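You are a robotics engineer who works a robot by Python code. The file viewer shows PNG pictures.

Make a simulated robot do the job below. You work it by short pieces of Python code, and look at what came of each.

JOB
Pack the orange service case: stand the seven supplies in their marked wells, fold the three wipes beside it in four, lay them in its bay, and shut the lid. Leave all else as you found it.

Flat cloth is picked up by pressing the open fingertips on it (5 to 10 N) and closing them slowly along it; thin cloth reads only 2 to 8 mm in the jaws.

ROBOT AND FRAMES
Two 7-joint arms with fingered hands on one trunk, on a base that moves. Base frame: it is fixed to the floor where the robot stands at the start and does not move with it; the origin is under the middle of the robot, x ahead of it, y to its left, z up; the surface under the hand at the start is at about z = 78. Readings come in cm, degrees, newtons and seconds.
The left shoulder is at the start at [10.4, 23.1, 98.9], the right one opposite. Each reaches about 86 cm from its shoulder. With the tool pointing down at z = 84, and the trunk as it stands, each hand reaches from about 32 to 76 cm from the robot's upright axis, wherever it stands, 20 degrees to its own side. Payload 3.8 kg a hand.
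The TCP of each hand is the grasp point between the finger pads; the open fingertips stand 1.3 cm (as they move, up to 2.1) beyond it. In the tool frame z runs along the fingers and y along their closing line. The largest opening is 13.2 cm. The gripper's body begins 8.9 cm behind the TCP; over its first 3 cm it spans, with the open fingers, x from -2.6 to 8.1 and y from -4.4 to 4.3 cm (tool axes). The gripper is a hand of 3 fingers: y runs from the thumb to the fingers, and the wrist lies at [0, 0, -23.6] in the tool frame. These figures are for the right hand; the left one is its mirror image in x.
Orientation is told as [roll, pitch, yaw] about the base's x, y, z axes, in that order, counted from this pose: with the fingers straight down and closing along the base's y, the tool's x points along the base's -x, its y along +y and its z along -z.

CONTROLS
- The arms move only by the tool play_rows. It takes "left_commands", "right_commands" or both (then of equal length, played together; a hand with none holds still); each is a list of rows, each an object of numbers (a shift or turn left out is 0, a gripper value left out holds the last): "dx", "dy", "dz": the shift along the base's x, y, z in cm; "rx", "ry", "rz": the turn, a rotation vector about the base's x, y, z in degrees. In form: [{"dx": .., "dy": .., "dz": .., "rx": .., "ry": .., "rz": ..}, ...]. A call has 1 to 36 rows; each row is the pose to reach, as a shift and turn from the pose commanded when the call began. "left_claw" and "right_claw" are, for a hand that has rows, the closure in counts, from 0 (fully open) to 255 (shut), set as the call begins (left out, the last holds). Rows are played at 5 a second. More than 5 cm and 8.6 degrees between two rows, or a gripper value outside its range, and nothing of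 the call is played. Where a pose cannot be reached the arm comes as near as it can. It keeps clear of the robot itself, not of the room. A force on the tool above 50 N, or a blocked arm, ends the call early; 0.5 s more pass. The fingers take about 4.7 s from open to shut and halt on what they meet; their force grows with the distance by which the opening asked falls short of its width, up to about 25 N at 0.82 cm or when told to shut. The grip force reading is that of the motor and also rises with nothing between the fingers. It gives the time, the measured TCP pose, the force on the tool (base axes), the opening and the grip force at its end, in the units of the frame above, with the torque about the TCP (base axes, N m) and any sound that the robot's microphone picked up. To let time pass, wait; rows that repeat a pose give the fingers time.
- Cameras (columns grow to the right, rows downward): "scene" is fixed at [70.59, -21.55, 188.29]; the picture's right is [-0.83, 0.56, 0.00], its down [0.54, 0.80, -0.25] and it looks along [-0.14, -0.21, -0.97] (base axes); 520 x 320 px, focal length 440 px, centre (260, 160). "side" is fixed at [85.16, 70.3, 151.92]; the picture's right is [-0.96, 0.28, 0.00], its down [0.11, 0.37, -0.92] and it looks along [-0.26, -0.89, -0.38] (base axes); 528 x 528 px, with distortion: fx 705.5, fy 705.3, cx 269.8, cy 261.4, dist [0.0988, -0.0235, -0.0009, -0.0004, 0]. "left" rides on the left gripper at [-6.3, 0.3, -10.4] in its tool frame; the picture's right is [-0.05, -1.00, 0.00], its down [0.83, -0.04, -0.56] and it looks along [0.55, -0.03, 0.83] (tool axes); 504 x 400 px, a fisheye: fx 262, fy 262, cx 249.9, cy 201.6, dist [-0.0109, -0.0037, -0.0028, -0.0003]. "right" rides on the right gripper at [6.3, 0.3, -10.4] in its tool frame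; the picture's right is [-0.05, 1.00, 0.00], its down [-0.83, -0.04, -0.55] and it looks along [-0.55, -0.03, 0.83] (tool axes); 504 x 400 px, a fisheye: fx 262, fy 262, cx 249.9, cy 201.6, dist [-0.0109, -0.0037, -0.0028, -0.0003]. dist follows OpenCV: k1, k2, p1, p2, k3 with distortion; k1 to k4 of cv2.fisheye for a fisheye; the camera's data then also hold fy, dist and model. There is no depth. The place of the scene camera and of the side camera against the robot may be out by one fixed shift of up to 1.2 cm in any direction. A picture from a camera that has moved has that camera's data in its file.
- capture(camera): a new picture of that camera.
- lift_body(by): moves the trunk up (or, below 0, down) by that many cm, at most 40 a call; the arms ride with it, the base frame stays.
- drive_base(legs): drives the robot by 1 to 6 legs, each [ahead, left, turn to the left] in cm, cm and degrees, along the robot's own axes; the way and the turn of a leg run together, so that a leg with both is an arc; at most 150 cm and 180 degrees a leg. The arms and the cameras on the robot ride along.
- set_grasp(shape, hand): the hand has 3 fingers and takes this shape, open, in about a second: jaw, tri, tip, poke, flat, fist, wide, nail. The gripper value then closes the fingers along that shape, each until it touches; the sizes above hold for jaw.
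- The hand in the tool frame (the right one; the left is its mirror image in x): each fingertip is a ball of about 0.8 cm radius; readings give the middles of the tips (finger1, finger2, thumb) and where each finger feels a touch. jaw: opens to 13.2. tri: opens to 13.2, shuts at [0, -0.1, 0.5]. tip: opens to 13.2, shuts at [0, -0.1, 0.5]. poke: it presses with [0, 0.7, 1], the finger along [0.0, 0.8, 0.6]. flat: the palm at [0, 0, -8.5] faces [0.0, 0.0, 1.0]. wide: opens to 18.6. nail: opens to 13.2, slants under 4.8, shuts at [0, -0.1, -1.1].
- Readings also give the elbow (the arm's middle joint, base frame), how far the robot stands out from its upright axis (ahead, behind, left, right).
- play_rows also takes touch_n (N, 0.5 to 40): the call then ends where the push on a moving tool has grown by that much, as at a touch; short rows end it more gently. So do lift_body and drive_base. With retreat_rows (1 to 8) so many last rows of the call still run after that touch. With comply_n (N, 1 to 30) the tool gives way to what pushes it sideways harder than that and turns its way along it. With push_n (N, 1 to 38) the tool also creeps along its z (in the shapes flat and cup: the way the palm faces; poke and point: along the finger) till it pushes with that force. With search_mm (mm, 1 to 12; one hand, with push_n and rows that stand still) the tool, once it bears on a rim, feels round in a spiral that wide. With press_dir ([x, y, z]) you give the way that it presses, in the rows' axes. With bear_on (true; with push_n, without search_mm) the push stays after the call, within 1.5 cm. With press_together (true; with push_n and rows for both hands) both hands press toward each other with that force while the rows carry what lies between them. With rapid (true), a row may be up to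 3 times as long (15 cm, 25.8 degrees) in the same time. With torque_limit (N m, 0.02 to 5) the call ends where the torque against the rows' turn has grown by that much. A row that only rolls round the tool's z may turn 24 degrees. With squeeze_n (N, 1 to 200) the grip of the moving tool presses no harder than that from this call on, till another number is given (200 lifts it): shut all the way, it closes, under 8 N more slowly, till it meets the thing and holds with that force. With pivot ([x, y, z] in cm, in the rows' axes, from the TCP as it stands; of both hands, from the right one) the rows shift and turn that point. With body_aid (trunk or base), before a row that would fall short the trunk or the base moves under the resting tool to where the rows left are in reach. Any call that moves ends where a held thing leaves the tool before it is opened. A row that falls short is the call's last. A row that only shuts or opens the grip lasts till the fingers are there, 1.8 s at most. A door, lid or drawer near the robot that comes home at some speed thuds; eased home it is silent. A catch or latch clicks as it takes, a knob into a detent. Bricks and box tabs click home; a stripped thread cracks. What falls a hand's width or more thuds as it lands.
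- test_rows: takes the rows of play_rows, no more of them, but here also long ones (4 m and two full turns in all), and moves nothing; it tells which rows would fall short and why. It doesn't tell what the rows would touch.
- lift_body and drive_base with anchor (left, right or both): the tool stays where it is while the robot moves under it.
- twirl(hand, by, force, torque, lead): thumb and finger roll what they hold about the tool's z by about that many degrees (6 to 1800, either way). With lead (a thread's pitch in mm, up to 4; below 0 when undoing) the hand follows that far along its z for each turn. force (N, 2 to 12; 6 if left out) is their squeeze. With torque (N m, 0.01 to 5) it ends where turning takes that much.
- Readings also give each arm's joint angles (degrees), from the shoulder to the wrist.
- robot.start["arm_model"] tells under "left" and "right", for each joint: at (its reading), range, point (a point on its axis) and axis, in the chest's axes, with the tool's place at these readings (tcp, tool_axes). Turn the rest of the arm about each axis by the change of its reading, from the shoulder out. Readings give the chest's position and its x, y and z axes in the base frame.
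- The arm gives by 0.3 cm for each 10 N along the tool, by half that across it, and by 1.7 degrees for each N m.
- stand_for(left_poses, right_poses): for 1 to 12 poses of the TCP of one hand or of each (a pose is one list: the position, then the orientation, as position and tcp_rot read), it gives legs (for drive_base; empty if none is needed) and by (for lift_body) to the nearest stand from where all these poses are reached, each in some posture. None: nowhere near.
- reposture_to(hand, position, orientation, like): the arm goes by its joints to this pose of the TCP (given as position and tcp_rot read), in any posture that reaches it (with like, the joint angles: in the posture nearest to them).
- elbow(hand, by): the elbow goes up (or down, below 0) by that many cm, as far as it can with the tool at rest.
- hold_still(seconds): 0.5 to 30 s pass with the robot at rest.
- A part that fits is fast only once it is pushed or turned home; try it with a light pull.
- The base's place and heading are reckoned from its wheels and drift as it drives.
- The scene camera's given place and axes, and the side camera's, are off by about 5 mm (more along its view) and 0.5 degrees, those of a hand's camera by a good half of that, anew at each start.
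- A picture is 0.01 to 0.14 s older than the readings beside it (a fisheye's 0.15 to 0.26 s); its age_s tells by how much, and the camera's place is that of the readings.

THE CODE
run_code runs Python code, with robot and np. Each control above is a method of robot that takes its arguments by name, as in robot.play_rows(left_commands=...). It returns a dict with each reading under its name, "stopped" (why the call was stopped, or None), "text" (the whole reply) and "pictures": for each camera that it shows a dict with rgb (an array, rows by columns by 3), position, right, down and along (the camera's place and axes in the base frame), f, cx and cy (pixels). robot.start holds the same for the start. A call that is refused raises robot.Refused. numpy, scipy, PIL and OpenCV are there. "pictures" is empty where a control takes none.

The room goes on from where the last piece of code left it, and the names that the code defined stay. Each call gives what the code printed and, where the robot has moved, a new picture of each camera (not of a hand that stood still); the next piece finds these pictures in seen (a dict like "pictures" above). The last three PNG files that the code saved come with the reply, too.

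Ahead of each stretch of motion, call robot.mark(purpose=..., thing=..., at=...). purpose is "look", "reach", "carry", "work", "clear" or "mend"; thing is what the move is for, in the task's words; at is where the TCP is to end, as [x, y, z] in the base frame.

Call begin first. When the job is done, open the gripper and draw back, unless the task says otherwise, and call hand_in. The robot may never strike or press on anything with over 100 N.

Request:
begin()

```text
The code runs in /workdir/runs/start0.
time: 0.0
left_position: [44.17, -0.18, 102.07]
left_tcp_rot: [0.2, 0.0, 0.0]
left_ft_force: [0.0, 0.0, 0.0]
left_wrist_torque: [0.0, 0.0, 0.0]
left_width: 13.19
left_grip_force: 0.0
left_shape: jaw
left_fingertips: [[-1.21, 7.43, 0.5], [1.24, 7.4, 0.48], [-0.06, -7.45, 0.44]]
left_joint angles: [157.0, 46.1, -78.9, 87.1, -55.6, 102.8, -10.5]
left_elbow: [36.5, 27.5, 117.6]
right_position: [27.81, -42.23, 108.23]
right_tcp_rot: [0.1, 0.4, 0.2]
right_ft_force: [0.0, 0.0, 0.0]
right_wrist_torque: [0.0, 0.0, 0.0]
right_width: 13.19
right_grip_force: 0.1
right_shape: jaw
right_fingertips: [[1.13, 7.29, 0.47], [-1.26, 7.39, 0.54], [0.02, -7.55, 0.45]]
right_joint angles: [81.4, 146.5, -19.3, 102.0, -38.8, 113.7, 103.2]
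right_elbow: [1.9, -46.51, 117.9]
trunk travel left (down, up): [-27.0, 21.2]
robot x, y, heading: [-0.55, 0.18, 0.1]
stands out: [53.0, 30.0, 34.0, 54.0]
chest position: [6.02, -0.01, 97.38]
chest axes: [[0.8267, 0.0, -0.5626], [0.0, 1.0, 0.0], [0.5626, 0.0, 0.8267]]
at 0 s; pictures: scene, right, left, side
```

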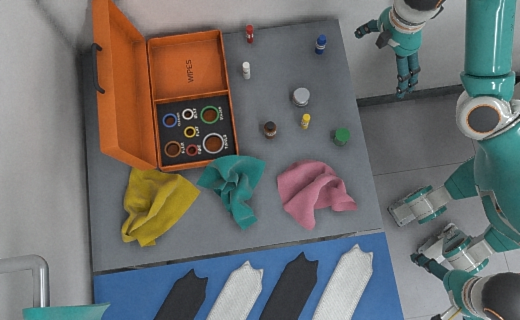

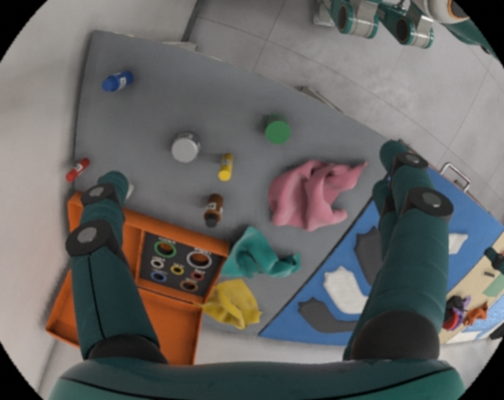

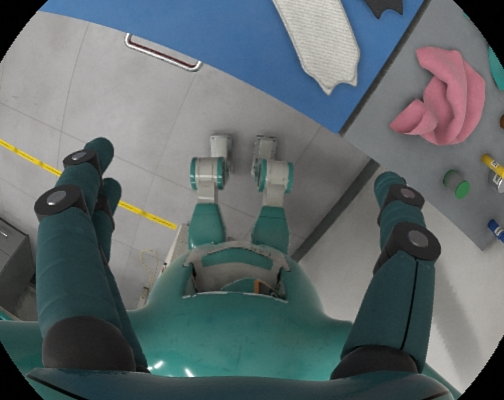

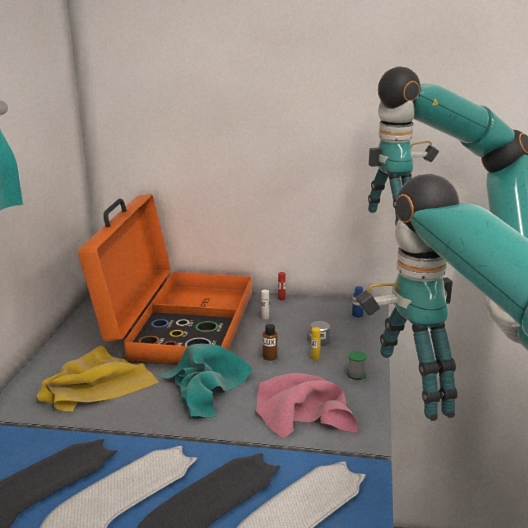

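```python
import cv2, os
from PIL import Image
P=robot.start['pictures']
for k,v in P.items():
    print(k,{a:(b if a!='rgb' else b.shape) for a,b in v.items()})
print({k:v for k,v in robot.start.items() if k not in('pictures','text')})
def crop(p,x0,y0,x1,y1,s,name):
    im=p['rgb'] if isinstance(p,dict) else p
    c=cv2.resize(np.ascontiguousarray(im[y0:y1,x0:x1]),None,fx=s,fy=s,interpolation=cv2.INTER_CUBIC)
    Image.fromarray(c).save(name)
crop(P['scene'],80,0,380,270,4,'a.png')
crop(P['side'],20,180,400,460,3,'b.png')
crop(P['right'],40,20,380,370,3,'c.png')
print(os.getcwd(),os.listdir('.'))
```

```text
scene {'position': array([ 70.59, -21.55, 188.29]), 'right': array([-0.8307,  0.5567,  0.    ]), 'down': array([ 0.5389,  0.8041, -0.2508]), 'along': array([-0.1396, -0.2083, -0.968 ]), 'f': 439.6, 'cx': 260.0, 'cy': 160.0, 'age_s': 0.054, 'rgb': (320, 520, 3)}
right {'position': array([ 21.63, -41.95, 118.61]), 'right': array([0.0496, 0.9988, 0.0016]), 'down': array([ 0.8357, -0.0423,  0.5476]), 'along': array([ 0.547 , -0.0258, -0.8368]), 'f': 262.0, 'cx': 249.9, 'cy': 201.6, 'fy': 262.0, 'dist': array([-0.0109, -0.0037, -0.0028, -0.0003]), 'model': 'fisheye', 'age_s': 0.199, 'rgb': (400, 504, 3)}
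left {'position': array([5.0440e+01, 1.0000e-01, 1.1252e+02]), 'right': array([ 0.0528, -0.9986, -0.0044]), 'down': array([-0.8297, -0.0463,  0.5563]), 'along': array([-0.5557, -0.0257, -0.8309]), 'f': 262.0, 'cx': 249.9, 'cy': 201.6, 'fy': 262.0, 'dist': array([-0.0109, -0.0037, -0.0028, -0.0003]), 'model': 'fisheye', 'age_s': 0.199, 'rgb': (400, 504, 3)}
side {'position': array([ 85.16,  70.3 , 151.92]), 'right': array([-0.9594,  0.2821,  0.    ]), 'down': array([ 0.1076,  0.366 , -0.9244]), 'along': array([-0.2607, -0.8868, -0.3815]), 'f': 705.5, 'cx': 269.8, 'cy': 261.4, 'fy': 705.3, 'dist': array([ 0.0988, -0.0235, -0.0009, -0.0004,  0.    ]), 'model': 'radial', 'age_s': 0.041, 'rgb': (528, 528, 3)}
{'stopped': None, 'time': 0.0, 'left_position': [44.17, -0.18, 102.07], 'left_tcp_rot': [0.2, 0.0, 0.0], 'left_ft_force': [0.0, 0.0, 0.0], 'left_wrist_torque': [0.0, 0.0, 0.0], 'left_width': 13.19, 'left_grip_force': 0.0, 'left_shape': 'jaw', 'left_fingertips': [[-1.21, 7.43, 0.5], [1.24, 7.4, 0.48], [-0.06, -7.45, 0.44]], 'left_joint angles': [157.0, 46.1, -78.9, 87.1, -55.6, 102.8, -10.5], 'left_elbow': [36.5, 27.5, 117.6], 'right_position': [27.81, -42.23, 108.23], 'right_tcp_rot': [0.1, 0.4, 0.2], 'right_ft_force': [0.0, 0.0, 0.0], 'right_wrist_torque': [0.0, 0.0, 0.0], 'right_width': 13.19, 'right_grip_force': 0.1, 'right_shape': 'jaw', 'right_fingertips': [[1.13, 7.29, 0.47], [-1.26, 7.39, 0.54], [0.02, -7.55, 0.45]], 'right_joint angles': [81.4, 146.5, -19.3, 102.0, -38.8, 113.7, 103.2], 'right_elbow': [1.9, -46.51, 117.9], 'trunk travel left (down, up)': [-27.0, 21.2], 'robot x, y, heading': [-0.55, 0.18, 0.1], 'stands out': [53.0, 30.0, 34.0, 54.0], 'chest position': [6.02, -0.01, 97.38], 'chest axes': [[0.8267, 0.0, -0.5626], [0.0, 1.0, 0.0], [0.5626, 0.0, 0.8267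]], 'arm_model': {'left': {'at': [157.0, 46.14, -78.93, 87.15, -55.61, 102.76, -10.55], 'range': [[-66.0, 170.0], [-23.0, 147.0], [-147.0, 147.0], [2.0, 144.0], [-164.0, 164.0], [-115.0, 115.0], [-172.0, 172.0]], 'point': [[2.0, 17.39, 0.0], [2.8, 23.13, 3.74], [6.1, 25.3, 12.57], [13.84, 27.49, 33.86], [15.1, 19.16, 39.2], [15.62, -0.26, 44.88], [18.72, -0.24, 40.33]], 'axis': [[0.0, -0.9553, -0.2955], [-0.9205, -0.1155, 0.3732], [-0.3419, -0.2243, -0.9126], [0.9397, -0.0725, -0.3342], [-0.0258, 0.9595, -0.2807], [0.8122, 0.1838, 0.5537], [-0.5628, -0.0034, 0.8266]], 'slides': [False, False, False, False, False, False, False], 'tcp': [28.92, -0.17, 25.34], 'tool_axes': [[-0.8266, -0.0008, -0.5628], [-0.0026, 1.0, 0.0024], [0.5628, 0.0034, -0.8266]]}, 'right': {'at': [81.42, 146.47, -19.32, 102.04, -38.76, 113.72, 103.23], 'range': [[-66.0, 170.0], [-23.0, 147.0], [-147.0, 147.0], [2.0, 144.0], [-164.0, 164.0], [-115.0, 115.0], [-172.0, 172.0]], 'point': [[2.0, -17.39, 0.0], [4.02, -23.78, 1.66], [-2.04, -30.66, 4.74], [-15.0, -46.53, 14.65], [-11.65, -46.54, 24.05], [-1.21, -42.26, 40.85], [1.85, -42.25, 36.28]], 'axis': [[0.0, -0.9553, 0.2955], [-0.1492, -0.2922, -0.9446], [-0.626, -0.7116, 0.319], [-0.673, 0.6996, 0.24], [0.5159, 0.2114, 0.8301], [-0.1929, 0.9728, -0.1279], [0.5566, 0.0011, -0.8308]], 'slides': [False, False, False, False, False, False, False], 'tcp': [11.94, -42.23, 21.21], 'tool_axes': [[-0.8308, -0.0026, -0.5566], [-0.0028, 1.0, -0.0005], [0.5566, 0.0011, -0.8308]]}}}
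/workdir/runs/start0 ['now.json', '.link', '.new', 'a.png', '.mark', 'c.png', '.shown', 'printed.txt', 'pics', 'b.png']
at 0 s; pictures: a.png, b.png, c.png
```

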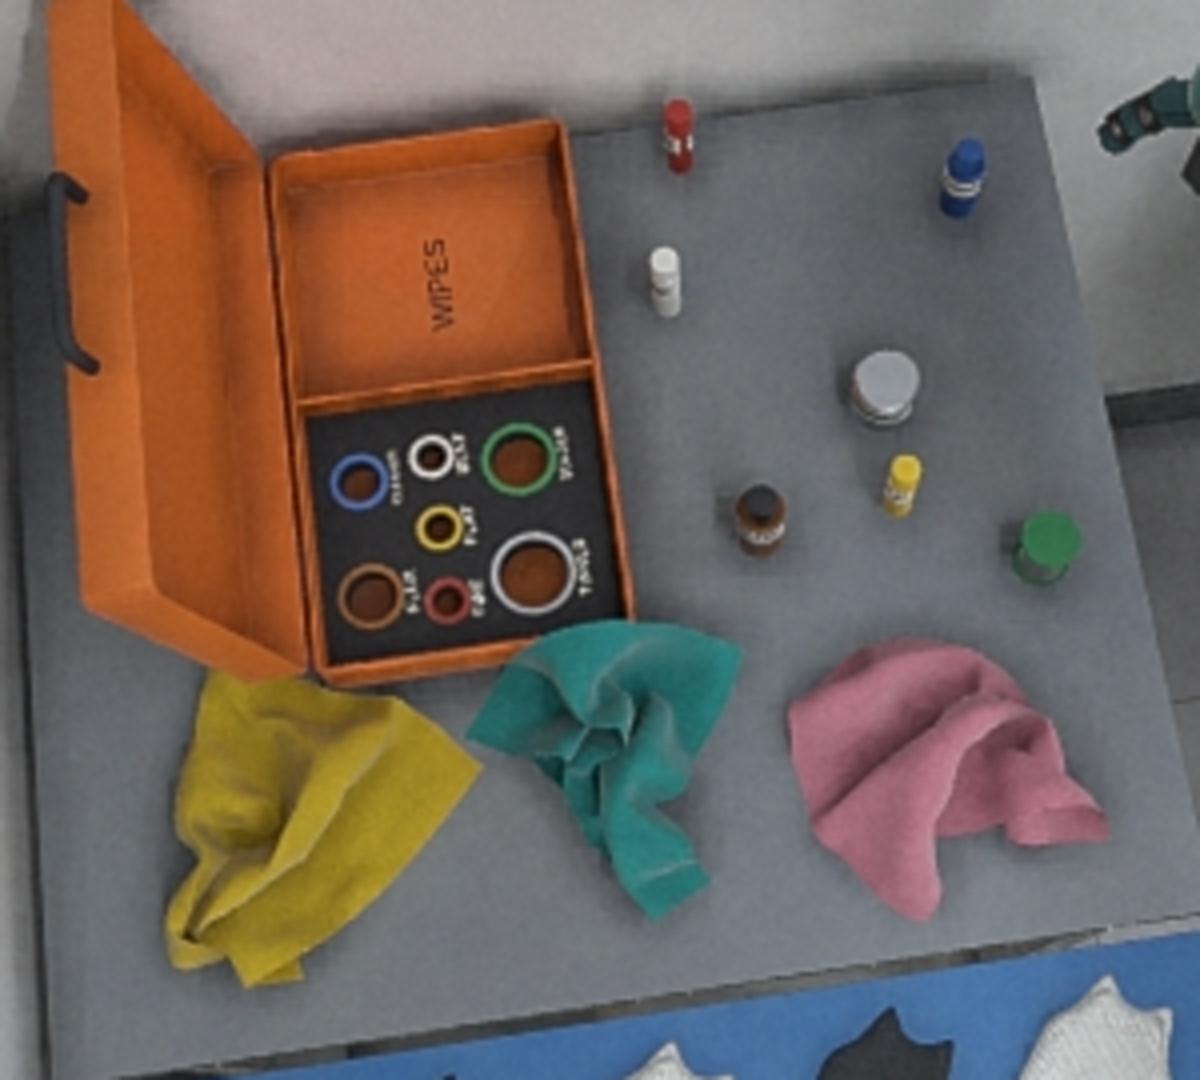

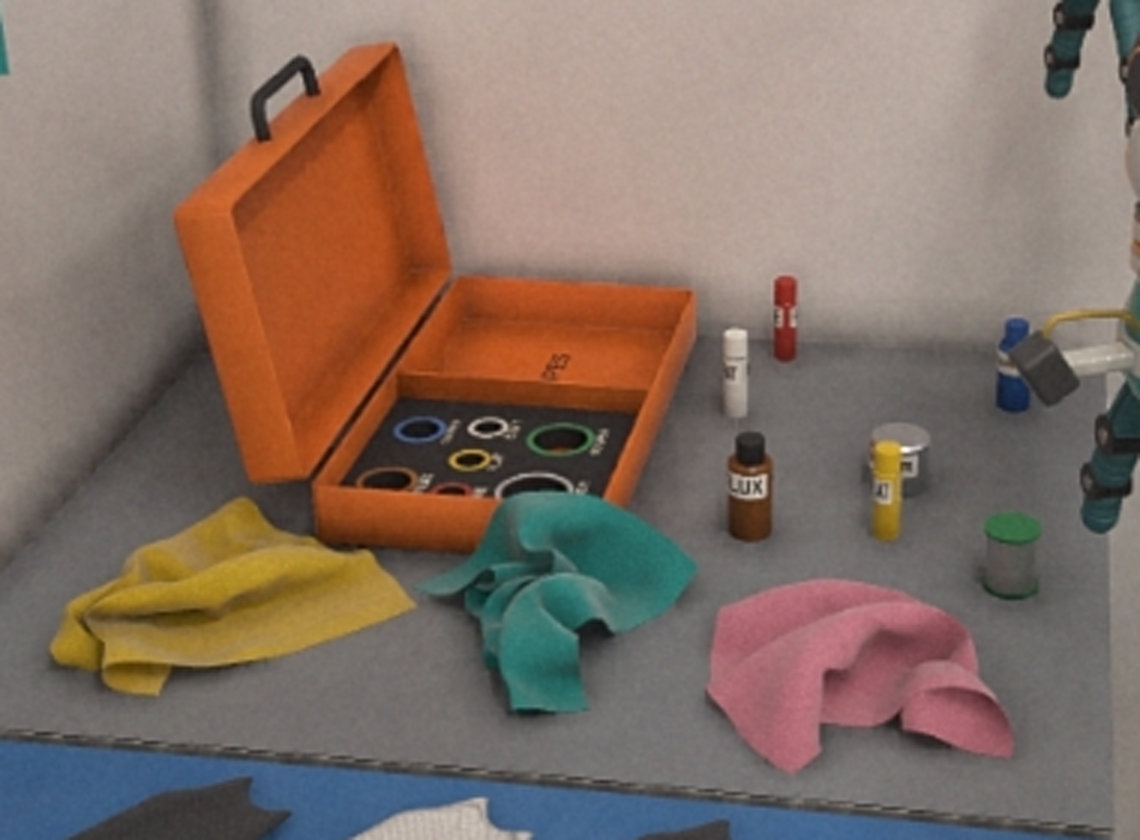

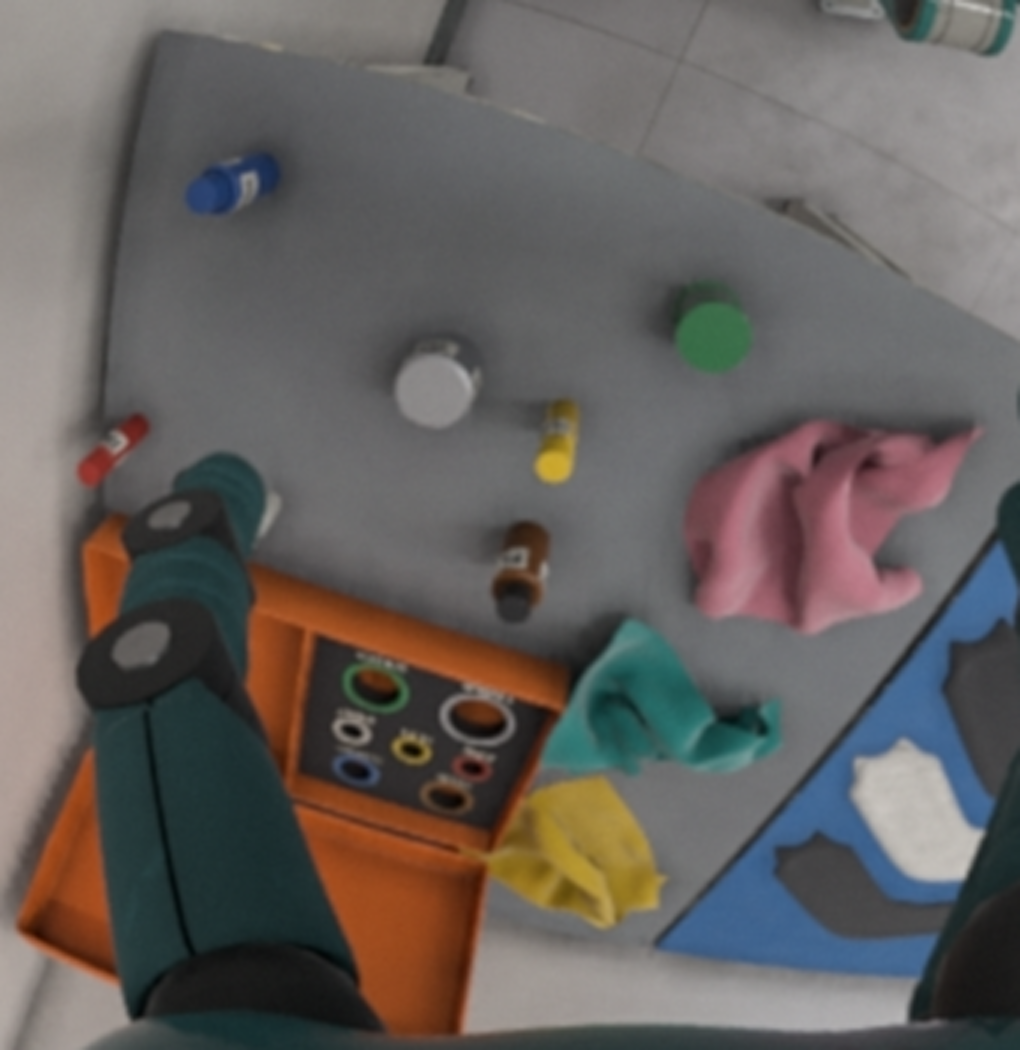

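```python
from scipy.spatial.transform import Rotation as Rot
def proj(p,X):
    X=np.atleast_2d(np.array(X,float))-p['position']
    x=X@p['right'];y=X@p['down'];z=X@p['along']
    m=p.get('model');fy=p.get('fy',p['f'])
    if m=='fisheye':
        r=np.hypot(x,y);th=np.arctan2(r,z);k=p['dist']
        td=th*(1+k[0]*th**2+k[1]*th**4+k[2]*th**6+k[3]*th**8)
        s=td/np.maximum(r,1e-9);u=x*s;v=y*s
    else:
        u=x/z;v=y/z
        if m=='radial':
            k1,k2,p1,p2,k3=p['dist'];r2=u*u+v*v;g=1+k1*r2+k2*r2**2+k3*r2**3
            u,v=u*g+2*p1*u*v+p2*(r2+2*u*u),v*g+p1*(r2+2*v*v)+2*p2*u*v
    return np.c_[p['f']*u+p['cx'],fy*v+p['cy']]
def ray(p,uv):
    fy=p.get('fy',p['f']);u=(uv[0]-p['cx'])/p['f'];v=(uv[1]-p['cy'])/fy;m=p.get('model')
    if m=='fisheye':
        td=np.hypot(u,v);th=td;k=p['dist']
        for i in range(20): th=td/(1+k[0]*th**2+k[1]*th**4+k[2]*th**6+k[3]*th**8)
        d=np.array([u/max(td,1e-9)*np.sin(th),v/max(td,1e-9)*np.sin(th),np.cos(th)])
    elif m=='radial':
        q=cv2.undistortPoints(np.array([[[u,v]]],float),np.eye(3),np.array(p['dist'],float))[0,0];d=np.array([q[0],q[1],1])
    else: d=np.array([u,v,1])
    d=d[0]*p['right']+d[1]*p['down']+d[2]*p['along'];return d/np.linalg.norm(d)
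def onz(p,uv,z):
    d=ray(p,uv);return p['position']+d*(z-p['position'][2])/d[2]
def tri(*obs):
    A=np.zeros((3,3));b=np.zeros(3)
    for p,uv in obs:
        d=ray(p,uv);M=np.eye(3)-np.outer(d,d);A+=M;b+=M@p['position']
    X=np.linalg.solve(A,b)
    return X,[round(float(np.linalg.norm(np.cross(X-p['position'],ray(p,uv)))),2) for p,uv in obs]
def cap(c,n=6):
    ps=[robot.capture(camera=c)['pictures'][c] for i in range(n)]
    p=dict(ps[-1]);p['rgb']=np.mean([q['rgb'] for q in ps],0).round().astype(np.uint8);return p
import time
t=time.time()
S0={c:cap(c,8) for c in('scene','side','right','left')}
print(time.time()-t)
np.set_printoptions(precision=2,suppress=True,linewidth=150)
sc=lambda x,y:(80+(x+.5)/4-.5,(y+.5)/4-.5)
sd=lambda x,y:(20+(x+.5)/3-.5,180+(y+.5)/3-.5)
rt=lambda x,y:(40+(x+.5)/3-.5,20+(y+.5)/3-.5)
pts={'red':(sc(678,110),sd(785,280),rt(91,474)),'blue':(sc(968,153),sd(1017,323),rt(203,198)),'white':(sc(664,260),sd(735,332),None),
'tin':(sc(887,379),sd(900,436),rt(435,390)),'yel':(sc(906,467),sd(888,446),rt(553,465)),'flux':(sc(762,500),sd(750,438),rt(513,604)),'green':(sc(1052,538),sd(1013,526),rt(714,336)),
'wg':(sc(520,459),sd(560,439),rt(376,686)),'wb':(sc(360,481),sd(420,430),rt(356,770)),'ww':(sc(431,457),sd(488,427),rt(352,731)),'wy':(sc(440,528),sd(470,459),rt(411,748)),
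'wbr':(sc(371,596),sd(387,480),rt(447,797)),'wr':(sc(447,600),sd(453,491),rt(472,767)),'wt':(sc(534,573),sd(535,489),rt(477,718)),
'caseFR':(sc(563,120),sd(695,290),rt(85,545)),'caseBL':(sc(322,680),sd(314,484),None),'caseBR':(sc(272,160),sd(457,278),None),
'tabcorner':(sc(1030,75),None,rt(162,32)),'pinkc':(sc(1107,838),sd(1012,755),rt(981,429)),'yelc':(sc(482,767),sd(415,605),rt(607,778)),
'lidL':(sc(85,605),sd(176,215),None),'lidL2':(sc(150,590),sd(232,212),None),'h1':(sc(88,370),sd(263,140),None),'h2':(sc(82,198),sd(313,93),None)}
for k,(a,b,c) in pts.items():
    o=[(S0[n],x) for n,x in(('scene',a),('side',b),('right',c)) if x]
    print(k,*tri(*o), '| sc+side', tri(*o[:2])[0])
```

```text
8.062196493148804
red [ 38.26 -75.49  84.78] [0.36, 1.46, 1.3] | sc+side [ 39.02 -74.8   86.28]
blue [ 24.36 -61.99  85.7 ] [0.12, 1.16, 1.06] | sc+side [ 25.19 -61.66  86.58]
white [ 45.58 -66.36  86.36] [0.58, 0.58] | sc+side [ 45.58 -66.36  86.36]
tin [ 36.67 -53.17  82.19] [0.18, 1.35, 1.2] | sc+side [ 37.55 -52.74  83.4 ]
yel [ 39.94 -46.98  84.98] [0.27, 1.31, 1.12] | sc+side [ 40.8  -46.49  86.26]
flux [ 48.59 -50.21  84.92] [0.28, 1.47, 1.28] | sc+side [ 49.42 -49.56  86.54]
green [ 34.36 -38.7   82.81] [0.44, 1.21, 1.0] | sc+side [ 35.3  -38.19  83.96]
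wg [ 59.23 -62.56  80.09] [0.23, 1.5, 1.31] | sc+side [ 59.82 -61.82  81.82]
wb [ 68.72 -67.06  79.96] [0.22, 1.43, 1.27] | sc+side [ 69.1  -66.34  81.63]
ww [ 63.97 -65.89  80.08] [0.2, 1.44, 1.28] | sc+side [ 64.44 -65.12  81.79]
wy [ 65.98 -61.51  79.97] [0.22, 1.49, 1.31] | sc+side [ 66.46 -60.72  81.78]
wbr [ 72.02 -59.98  80.  ] [0.14, 1.49, 1.38] | sc+side [ 72.4  -59.29  81.79]
wr [ 68.01 -57.02  80.12] [0.14, 1.42, 1.35] | sc+side [ 68.46 -56.36  81.87]
wt [ 62.48 -55.52  80.2 ] [0.23, 1.51, 1.35] | sc+side [ 63.07 -54.77  82.03]
caseFR [ 44.38 -80.47  82.58] [0.38, 1.4, 1.14] | sc+side [ 45.07 -79.54  84.16]
caseBL [ 77.52 -55.5   84.29] [0.42, 0.42] | sc+side [ 77.52 -55.5   84.29]
caseBR [ 62.66 -87.99  83.78] [0.77, 0.77] | sc+side [ 62.66 -87.99  83.78]
tabcorner [ 13.32 -67.61  77.32] [0.2, 0.2] | sc+side [ 13.32 -67.61  77.32]
pinkc [ 41.63 -21.72  78.45] [0.58, 1.08, 0.95] | sc+side [ 42.5  -21.25  79.75]
yelc [ 71.99 -46.93  78.01] [0.06, 1.41, 1.37] | sc+side [ 72.4  -46.64  79.5 ]
lidL [ 84.32 -59.66 102.37] [0.35, 0.35] | sc+side [ 84.32 -59.66 102.37]
lidL2 [ 81.05 -58.35 102.73] [0.25, 0.25] | sc+side [ 81.05 -58.35 102.73]
h1 [ 78.02 -70.5  103.07] [0.42, 0.42] | sc+side [ 78.02 -70.5  103.07]
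h2 [ 73.64 -79.32 103.25] [0.56, 0.56] | sc+side [ 73.64 -79.32 103.25]
at 0 s; pictures: none, as the robot has not moved
```

```python
crop(S0['scene'],0,0,520,320,2.5,'a.png')
crop(S0['left'],0,0,504,400,2.4,'b.png')
crop(S0['right'],0,0,504,400,2.4,'c.png')
s=S0['scene']
for n,uv,z in [('tabFR',(337,18.5),78),('tabFL',(383,230),78),('tabBL',(92,271),78),('tabBR',(79,52),78),('blueF',(386,234),78),('blueF2',(404,319),78),('skirt',(357,105),0),('skirt2',(440,96),0),('wheel1',(388,208),5),('wheel2',(412,253),5)]:
    print(n,onz(s,uv,z))
```

```text
tabFR [ 13.59 -67.49  78.  ]
tabFL [ 39.27 -13.29  78.  ]
tabBL [104.16 -44.86  78.  ]
tabBR [ 79.11 -98.83  78.  ]
blueF [ 39.26 -12.09  78.  ]
blueF2 [48.01  6.05 78.  ]
skirt [ -7.88 -58.95  -0.  ]
skirt2 [-42.24 -41.24   0.  ]
wheel1 [ 11.18 -13.89   5.  ]
wheel2 [14.44  6.15  5.  ]
at 0 s; pictures: a.png, b.png, c.png
```

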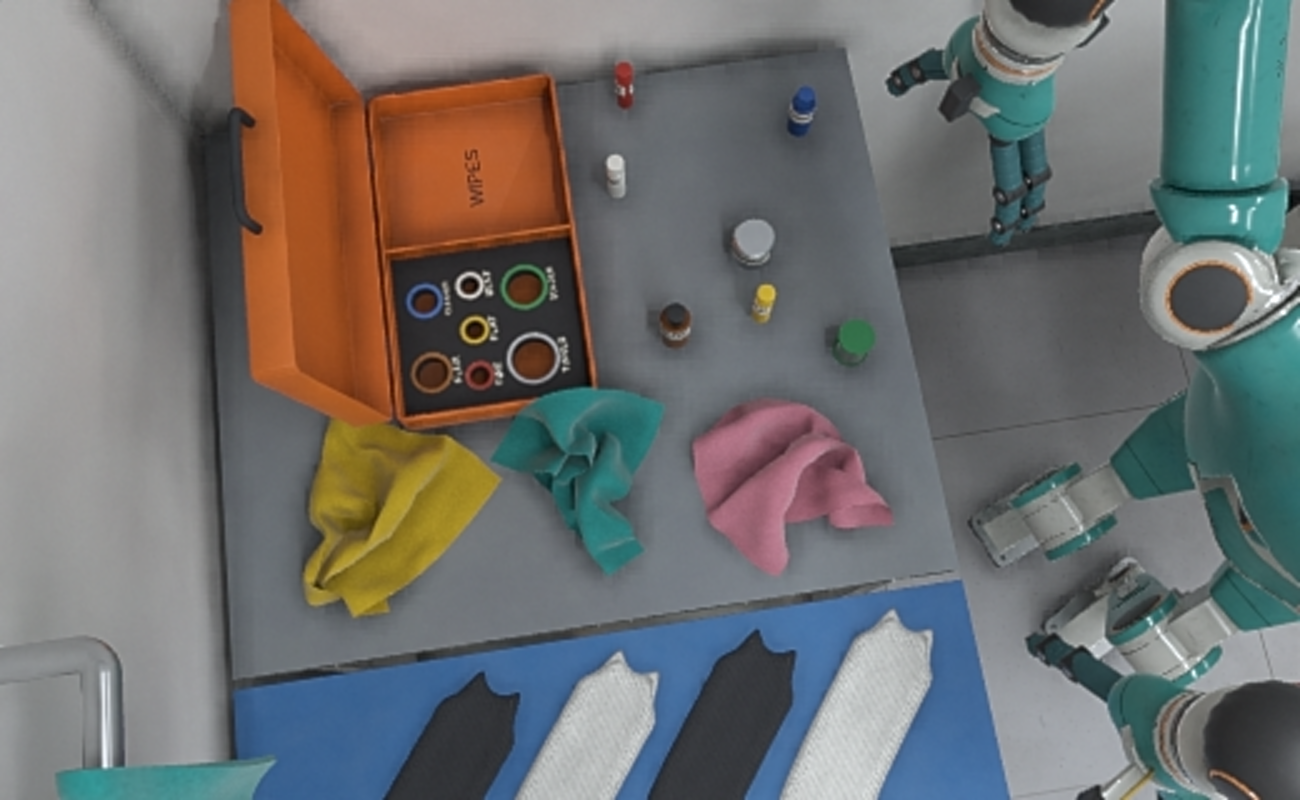

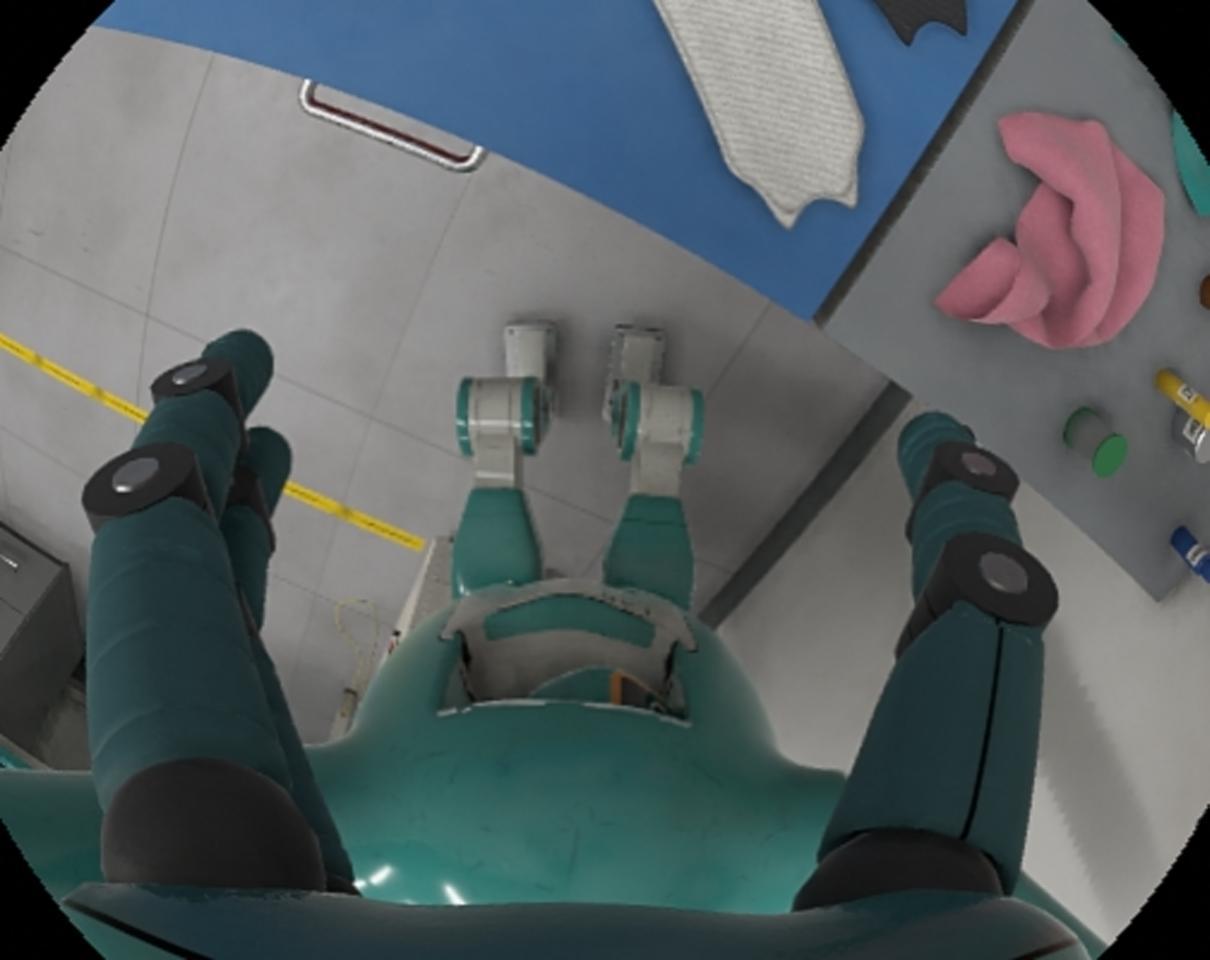

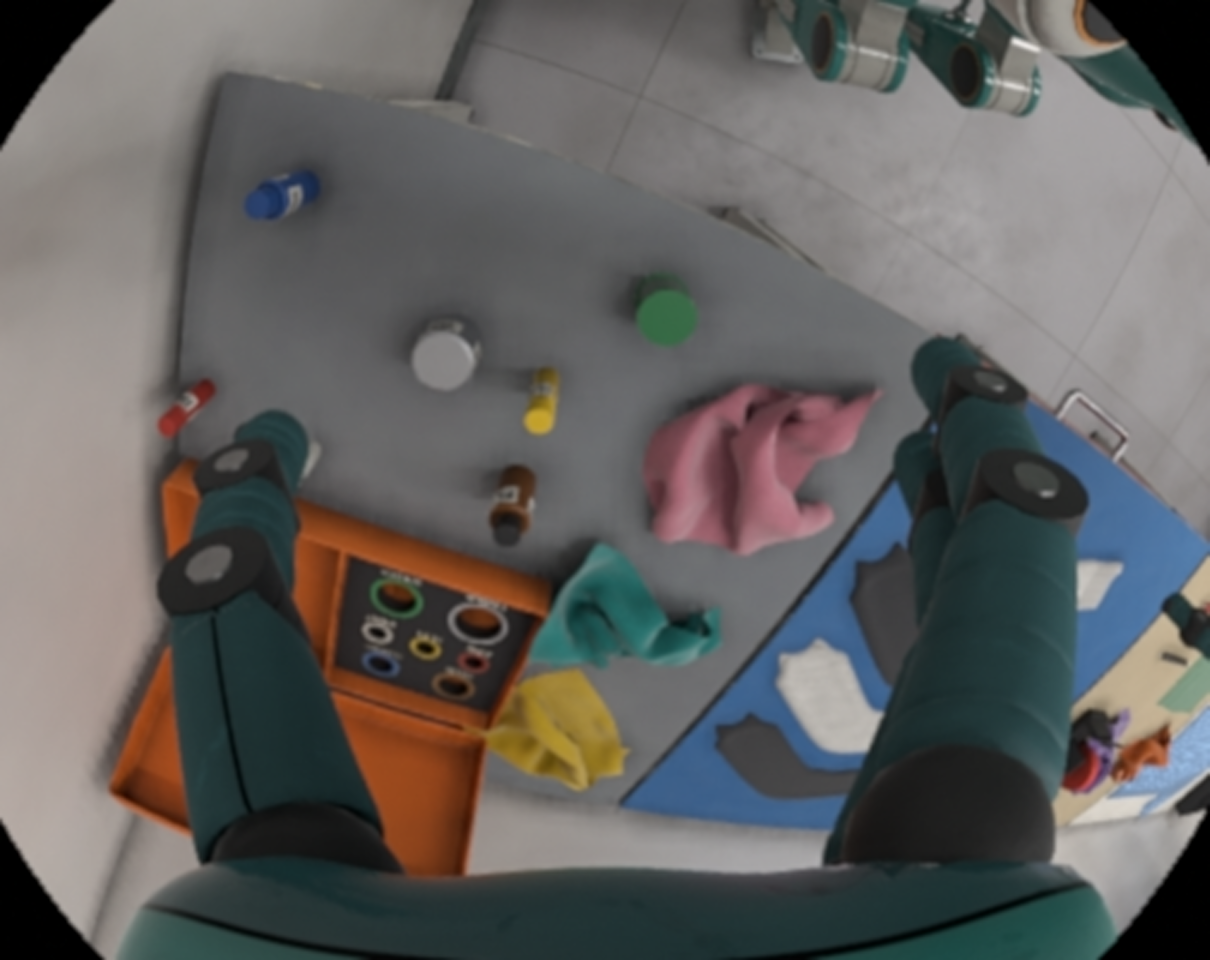

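```python
from scipy.optimize import least_squares
def z_(s,x0=0,y0=0): return lambda x,y:(x0+(x+.5)/s-.5,y0+(y+.5)/s-.5)
s25=z_(2.5);l24=z_(2.4)
obs={k:{n:x for n,x in zip(('scene','side','right'),v) if x} for k,v in pts.items()}
obs['pinkc']['left']=l24(937,302);obs['tabcorner']['left']=l24(1159,602);obs['green']['left']=l24(1109,455)
obs['s1']={'scene':s25(892,610),'left':l24(789,227),'side':(362,475)}
obs['s2']={'scene':s25(932,630),'left':l24(856,206),'side':(365,497)}
obs['s3']={'scene':s25(757,629),'left':l24(910,44)}
obs['s4']={'scene':s25(796,652),'left':l24(966,34)}
del obs['s1']['side'],obs['s2']['side']
obs['tFL']={'scene':s25(957,571),'left':l24(822,327)}
obs['tBL']={'scene':s25(233,688),'right':l24(621,804)}
obs['s5']={'scene':s25(484,672),'right':l24(751,714)}
obs['s6']={'scene':s25(520,694),'right':l24(717,727)}
def adj(p,c):
    q=dict(p);R=Rot.from_rotvec(np.radians(c[3:6])).as_matrix()
    q['position']=p['position']+c[:3]
    for a in('right','down','along'):q[a]=R@p[a]
    return q
names=['scene','side','right','left'];sig={'scene':(1.0,.5),'side':(1.0,.5),'right':(.35,.4),'left':(.35,.4)}
keys=list(obs)
X0=np.array([tri(*[(S0[n],uv) for n,uv in obs[k].items()])[0] for k in keys])
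def res(x):
    C={n:adj(S0[n],x[6*i:6*i+6]) for i,n in enumerate(names)};X=x[24:].reshape(-1,3);r=[]
    for i,n in enumerate(names): r+=list(x[6*i:6*i+3]/sig[n][0])+list(x[6*i+3:6*i+6]/sig[n][1])
    for j,k in enumerate(keys):
        for n,uv in obs[k].items(): r+=list((proj(C[n],X[j])[0]-uv)/.5)
    return np.array(r)
o=least_squares(res,np.r_[np.zeros(24),X0.ravel()],loss='soft_l1')
CAL={n:o.x[6*i:6*i+6] for i,n in enumerate(names)};print(CAL)
C0={n:adj(S0[n],CAL[n]) for n in names}
W={k:o.x[24+3*j:27+3*j] for j,k in enumerate(keys)}
for k in keys: print(k,W[k],[round(float(np.linalg.norm(proj(C0[n],W[k])[0]-uv)),1) for n,uv in obs[k].items()])
```

```text
{'scene': array([-0.17, -0.05, -1.08,  0.02, -0.03,  0.26]), 'side': array([ 0.8 ,  0.93, -0.46,  0.44,  0.37, -0.44]), 'right': array([ 0.24, -0.12,  0.24,  0.05, -0.37, -0.22]), 'left': array([-0.37,  0.03, -0.06,  0.01, -0.19,  0.06])}
red [ 38.13 -75.47  83.81] [0.5, 0.1, 0.5]
blue [ 24.   -62.39  84.11] [0.4, 0.6, 0.1]
white [ 44.77 -67.01  83.92] [0.0, 0.0]
tin [ 36.6  -53.14  80.97] [0.3, 0.3, 0.4]
yel [ 39.95 -46.85  83.92] [0.1, 0.2, 0.1]
flux [ 48.61 -50.07  84.04] [0.3, 0.7, 0.4]
green [ 34.34 -38.48  81.56] [0.2, 0.2, 0.1, 0.2]
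wg [ 59.23 -62.38  79.32] [0.2, 0.2, 0.1]
wb [ 68.67 -66.83  79.27] [0.2, 0.3, 0.4]
ww [ 63.93 -65.68  79.37] [0.1, 0.2, 0.3]
wy [ 65.96 -61.3   79.27] [0.4, 0.1, 0.3]
wbr [ 72.   -59.75  79.35] [0.1, 0.1, 0.1]
wr [ 67.99 -56.79  79.45] [0.5, 0.3, 0.1]
wt [ 62.49 -55.33  79.47] [0.5, 0.4, 0.3]
caseFR [ 44.26 -80.35  81.75] [0.1, 0.6, 0.5]
caseBL [ 77.21 -55.82  81.98] [0.1, 0.0]
caseBR [ 62.08 -88.92  81.18] [0.4, 0.4]
tabcorner [ 13.78 -67.66  77.16] [0.1, 0.0, 0.1]
pinkc [ 41.75 -21.28  77.47] [0.3, 0.6, 0.3, 0.3]
yelc [ 72.09 -46.65  77.31] [0.9, 0.2, 0.3]
lidL [ 84.13 -59.98 100.37] [0.2, 0.2]
lidL2 [ 80.83 -58.65 100.75] [0.6, 0.6]
h1 [ 77.75 -70.98 101.01] [0.2, 0.2]
h2 [ 73.31 -79.95 101.12] [0.2, 0.2]
s1 [ 43.36 -14.25  65.68] [3.8, 1.2]
s2 [ 47.56 -10.85  86.29] [5.1, 0.4]
s3 [ 58.58 -19.75  71.03] [2.4, 0.5]
s4 [ 57.61 -16.74  83.6 ] [0.5, 0.2]
tFL [ 38.94 -13.9   77.08] [0.2, 0.1]
tBL [104.57 -43.81  76.38] [0.4, 1.1]
s5 [ 83.4  -31.56  75.93] [0.6, 14.2]
s6 [ 81.28 -27.9   79.57] [0.6, 15.6]
at 0 s; pictures: none, as the robot has not moved
```

```python
obs['s1']['left'],obs['s2']['left']=obs['s2']['left'],obs['s1']['left']
obs['s3']['left'],obs['s4']['left']=obs['s4']['left'],obs['s3']['left']
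del obs['s5'],obs['s6']
keys=list(obs)
X0=np.array([tri(*[(S0[n],uv) for n,uv in obs[k].items()])[0] for k in keys])
o=least_squares(res,np.r_[np.zeros(24),X0.ravel()],loss='soft_l1')
CAL={n:o.x[6*i:6*i+6] for i,n in enumerate(names)};print(CAL)
C0={n:adj(S0[n],CAL[n]) for n in names}
W={k:o.x[24+3*j:27+3*j] for j,k in enumerate(keys)}
d=W['tFL']-W['tabcorner'];TH=np.degrees(np.arctan2(d[1],d[0]))-90;print(TH,np.linalg.norm(d))
d=W['tBL']-W['tFL'];print(np.degrees(np.arctan2(d[1],d[0])),np.linalg.norm(d))
TH=-25.0
RT=Rot.from_euler('z',TH,degrees=True).as_matrix()
T=lambda X:np.array(X,float)@RT      # base->table
B=lambda U:np.array(U,float)@RT.T    # table->base
for k in keys: print(k,W[k],T(W[k]),[round(float(np.linalg.norm(proj(C0[n],W[k])[0]-uv)),1) for n,uv in obs[k].items()])
for n,a,b in [('kneeR',l24(665,383),l24(868,90)),('toeR',l24(640,325),None)]:
    if b: print(n,tri((C0['left'],a),(C0['right'],b)))
    else: print(n,onz(C0['left'],a,3))
def ortho(p,z,u0,u1,v0,v1,s=14,grid=5):
    # up = +u, left = +v
    us=u1-(np.arange(int((u1-u0)*s))+.5)/s;vs=v1-(np.arange(int((v1-v0)*s))+.5)/s
    V,U=np.meshgrid(vs,us);uv=proj(p,B(np.c_[U.ravel(),V.ravel(),np.full(U.size,z)])).reshape(U.shape+(2,)).astype(np.float32)
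    im=cv2.remap(np.ascontiguousarray(p['rgb']),uv[...,0],uv[...,1],cv2.INTER_CUBIC)
    if grid:
        ov=im.copy()
        for u in np.arange(np.ceil(u0/grid)*grid,u1,grid):
            y=int((u1-u)*s);cv2.line(ov,(0,y),(im.shape[1],y),(255,255,255),1)
        for v in np.arange(np.ceil(v0/grid)*grid,v1,grid):
            x=int((v1-v)*s);cv2.line(ov,(x,0),(x,im.shape[0]),(255,255,255),1)
        im=cv2.addWeighted(ov,.25,im,.75,0)
        for u in np.arange(np.ceil(u0/grid)*grid,u1,grid): cv2.putText(im,'%g'%u,(2,int((u1-u)*s)-2),0,.45,(255,255,0),1)
        for v in np.arange(np.ceil(v0/grid)*grid,v1,grid): cv2.putText(im,'%g'%v,(int((v1-v)*s)+2,12),0,.45,(255,255,0),1)
    return im
def save(im,n): Image.fromarray(im).save(n)
save(ortho(C0['scene'],77.3,35,118,-62,12),'a.png')
```

```text
{'scene': array([-0.52,  0.09, -0.75,  0.01, -0.26,  0.29]), 'side': array([ 0.7 ,  1.05, -0.19,  0.46,  0.26, -0.42]), 'right': array([ 0.21, -0.06,  0.34,  0.07, -0.48, -0.21]), 'left': array([-0.24, -0.04, -0.16,  0.03,  0.11,  0.08])}
-25.100815867051608 59.349776973862625
-24.48680027146563 72.20988835797613
red [ 38.18 -75.4   83.92] [ 66.47 -52.2   83.92] [0.6, 0.1, 0.5]
blue [ 24.04 -62.31  84.2 ] [ 48.12 -46.32  84.2 ] [0.4, 0.5, 0.2]
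white [ 44.82 -66.95  84.04] [ 68.92 -41.74  84.04] [0.0, 0.0]
tin [ 36.65 -53.06  81.08] [ 55.64 -32.6   81.08] [0.3, 0.3, 0.4]
yel [ 39.99 -46.78  84.05] [ 56.02 -25.49  84.05] [0.2, 0.2, 0.0]
flux [ 48.66 -49.99  84.18] [ 65.22 -24.74  84.18] [0.3, 0.7, 0.4]
green [ 34.39 -38.4   81.66] [ 47.39 -20.27  81.66] [0.3, 0.2, 0.1, 0.3]
wg [ 59.3  -62.32  79.47] [ 80.08 -31.42  79.47] [0.2, 0.2, 0.1]
wb [ 68.75 -66.77  79.43] [ 90.53 -31.45  79.43] [0.1, 0.3, 0.4]
ww [ 64.   -65.61  79.52] [ 85.74 -32.42  79.52] [0.1, 0.2, 0.2]
wy [ 66.04 -61.23  79.43] [ 85.73 -27.59  79.43] [0.3, 0.1, 0.2]
wbr [ 72.08 -59.68  79.52] [ 90.55 -23.62  79.52] [0.1, 0.1, 0.1]
wr [ 68.06 -56.72  79.62] [ 85.65 -22.64  79.62] [0.5, 0.3, 0.1]
wt [ 62.56 -55.26  79.63] [ 80.06 -23.64  79.63] [0.5, 0.4, 0.3]
caseFR [ 44.32 -80.3   81.86] [ 74.11 -54.04  81.86] [0.1, 0.6, 0.5]
caseBL [ 77.29 -55.75  82.17] [ 93.61 -17.87  82.17] [0.1, 0.1]
caseBR [ 62.16 -88.91  81.31] [ 93.91 -54.31  81.31] [0.4, 0.4]
tabcorner [ 13.86 -67.54  77.3 ] [ 41.11 -55.36  77.3 ] [0.2, 0.1, 0.1]
pinkc [ 41.79 -21.2   77.62] [46.83 -1.55 77.62] [0.2, 0.6, 0.4, 0.3]
yelc [ 72.17 -46.57  77.49] [ 85.09 -11.71  77.49] [0.9, 0.2, 0.3]
lidL [ 84.17 -59.93 100.57] [101.61 -18.74 100.57] [0.2, 0.1]
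lidL2 [ 80.86 -58.6  100.94] [ 98.05 -18.93 100.94] [0.6, 0.6]
h1 [ 77.78 -70.96 101.19] [100.48 -31.44 101.19] [0.1, 0.1]
h2 [ 73.34 -79.95 101.28] [100.25 -41.46 101.28] [0.3, 0.3]
s1 [ 46.81 -14.36  77.93] [48.49  6.77 77.93] [0.3, 0.2]
s2 [ 44.86 -10.6   77.78] [45.14  9.35 77.78] [0.5, 0.3]
s3 [ 59.   -20.12  77.78] [61.98  6.7  77.78] [0.3, 0.2]
s4 [ 57.1  -16.27  78.2 ] [58.63  9.38 78.2 ] [0.1, 0.0]
tFL [ 39.04 -13.8   77.45] [41.21  3.99 77.45] [0.3, 0.2]
tBL [104.75 -43.73  76.58] [113.41   4.64  76.58] [0.4, 1.1]
kneeR (array([17.64, -9.02, 41.43]), [0.6, 0.6])
toeR [12.25 -8.68  3.  ]
at 0 s; pictures: a.png
```

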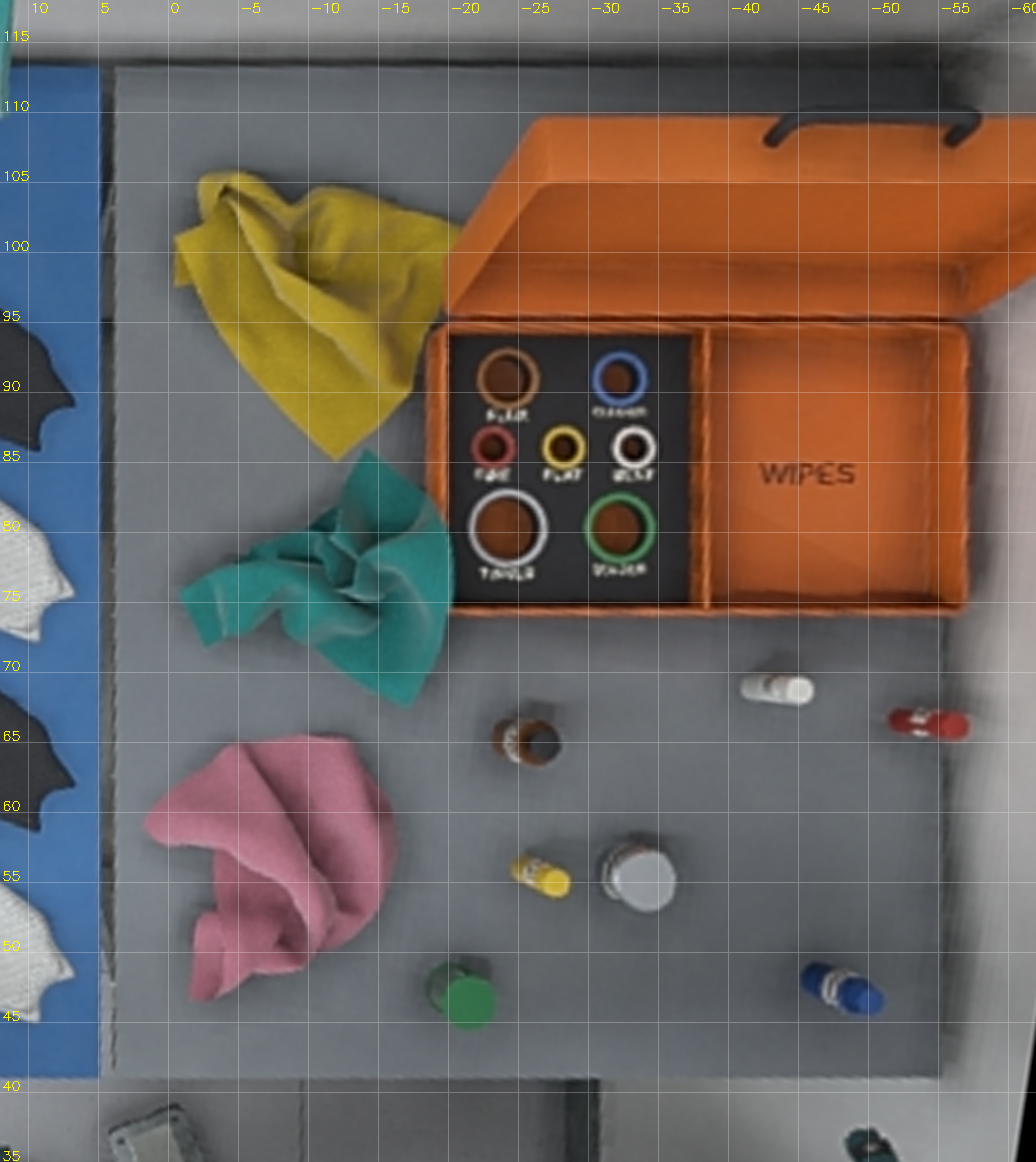

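```python
print(tri((C0['right'],l24(824,44)),(C0['left'],l24(700,425)),(C0['scene'],s25(1045,487))))
print(tri((C0['right'],l24(966,72)),(C0['left'],l24(533,418)),(C0['scene'],s25(1138,618))))
R0=np.diag([-1.,1,-1])
def Rof(rpy): return Rot.from_euler('xyz',rpy,degrees=True).as_matrix()@R0
def rpyof(R): return Rot.from_matrix(R@R0.T).as_euler('xyz',degrees=True)
def pose(U,R): return [float(x) for x in B(U)]+[float(x) for x in rpyof(R)]
def Rt(yaw=0,tilt=0,az=0):
    # table-frame yaw; fingers lean by tilt toward table azimuth az
    ax=np.array([np.sin(np.radians(az)),-np.cos(np.radians(az)),0])
    return RT@Rot.from_rotvec(ax*np.radians(tilt)).as_matrix()@Rot.from_euler('z',yaw,degrees=True).as_matrix()@R0
print(T(Rt(0,20,0)[:,2]))
for tl in(0,10,20):
    r=robot.stand_for(right_poses=[pose([90.5,-31.5,84],Rt(0,tl,0)),pose([90.5,-31.5,92],Rt(0,tl,0)),pose([48,-46,82],Rt(0)),pose([47,-20,80],Rt(0))]);print(tl,r['text'])
r=robot.test_rows(right_commands=[{'dx':44,'dy':15,'dz':-24}]);print(r)
r=robot.test_rows(right_commands=[{'dx':50,'dy':15,'dz':-24}]);print(r['text'])
r=robot.test_rows(right_commands=[{'dx':55,'dy':15,'dz':-24}]);print(r['text'])
```

```text
(array([ 11.95, -14.17,  40.7 ]), [0.31, 0.53, 0.53])
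(array([12.04,  6.97, 39.99]), [0.09, 0.45, 0.44])
[ 0.34  0.   -0.94]
0 legs: None
by: None
10 legs: [[7.5, -22.5, 0.0]]
by: -10.0
20 legs: [[7.5, -22.5, 0.0]]
by: -10.0
{'stopped': None, 'text': 'right hand would fall short: row 1 (row 1: joint 2 at its end (1 is at the shoulder); short by 14.3 cm and 0.0 degrees; another posture of the arm reaches the last pose; with body_aid the robot looks for a place from which the rows are in reach)\nright fingertips at the last pose, as now bent (base frame): [[70.6, -19.8, 83.7], [73.0, -19.8, 83.7], [71.8, -34.7, 83.8]]', 'right hand would fall short': 'row 1 (row 1: joint 2 at its end (1 is at the shoulder); short by 14.3 cm and 0.0 degrees; another posture of the arm reaches the last pose; with body_aid the robot looks for a place from which the rows are in reach)', 'right fingertips at the last pose, as now bent (base frame)': [[70.6, -19.8, 83.7], [73.0, -19.8, 83.7], [71.8, -34.7, 83.8]], 'pictures': {}}
right hand would fall short: row 1 (row 1: joint 2 at its end (1 is at the shoulder); short by 20.9 cm and 0.0 degrees; no clear posture reaches the last pose from here; it does with the base 20.0 cm ahead and 0.0 to the left; it does with the tool turned by [0.0, -30.0, 0.0] degrees about the base axes; with body_aid the robot looks for a place from which the rows are in reach)
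right fingertips at the last pose, as now bent (base frame): [[76.6, -19.8, 83.7], [79.0, -19.8, 83.7], [77.8, -34.7, 83.8]]
right hand would fall short: row 1 (row 1: joint 2 at its end (1 is at the shoulder); short by 26.2 cm and 0.0 degrees; no clear posture reaches the last pose from here; it does with the base 20.0 cm ahead and 0.0 to the left; with body_aid the robot looks for a place from which the rows are in reach)
right fingertips at the last pose, as now bent (base frame): [[81.6, -19.8, 83.7], [84.0, -19.8, 83.7], [82.8, -34.7, 83.8]]
at 0 s; pictures: scene, side
```

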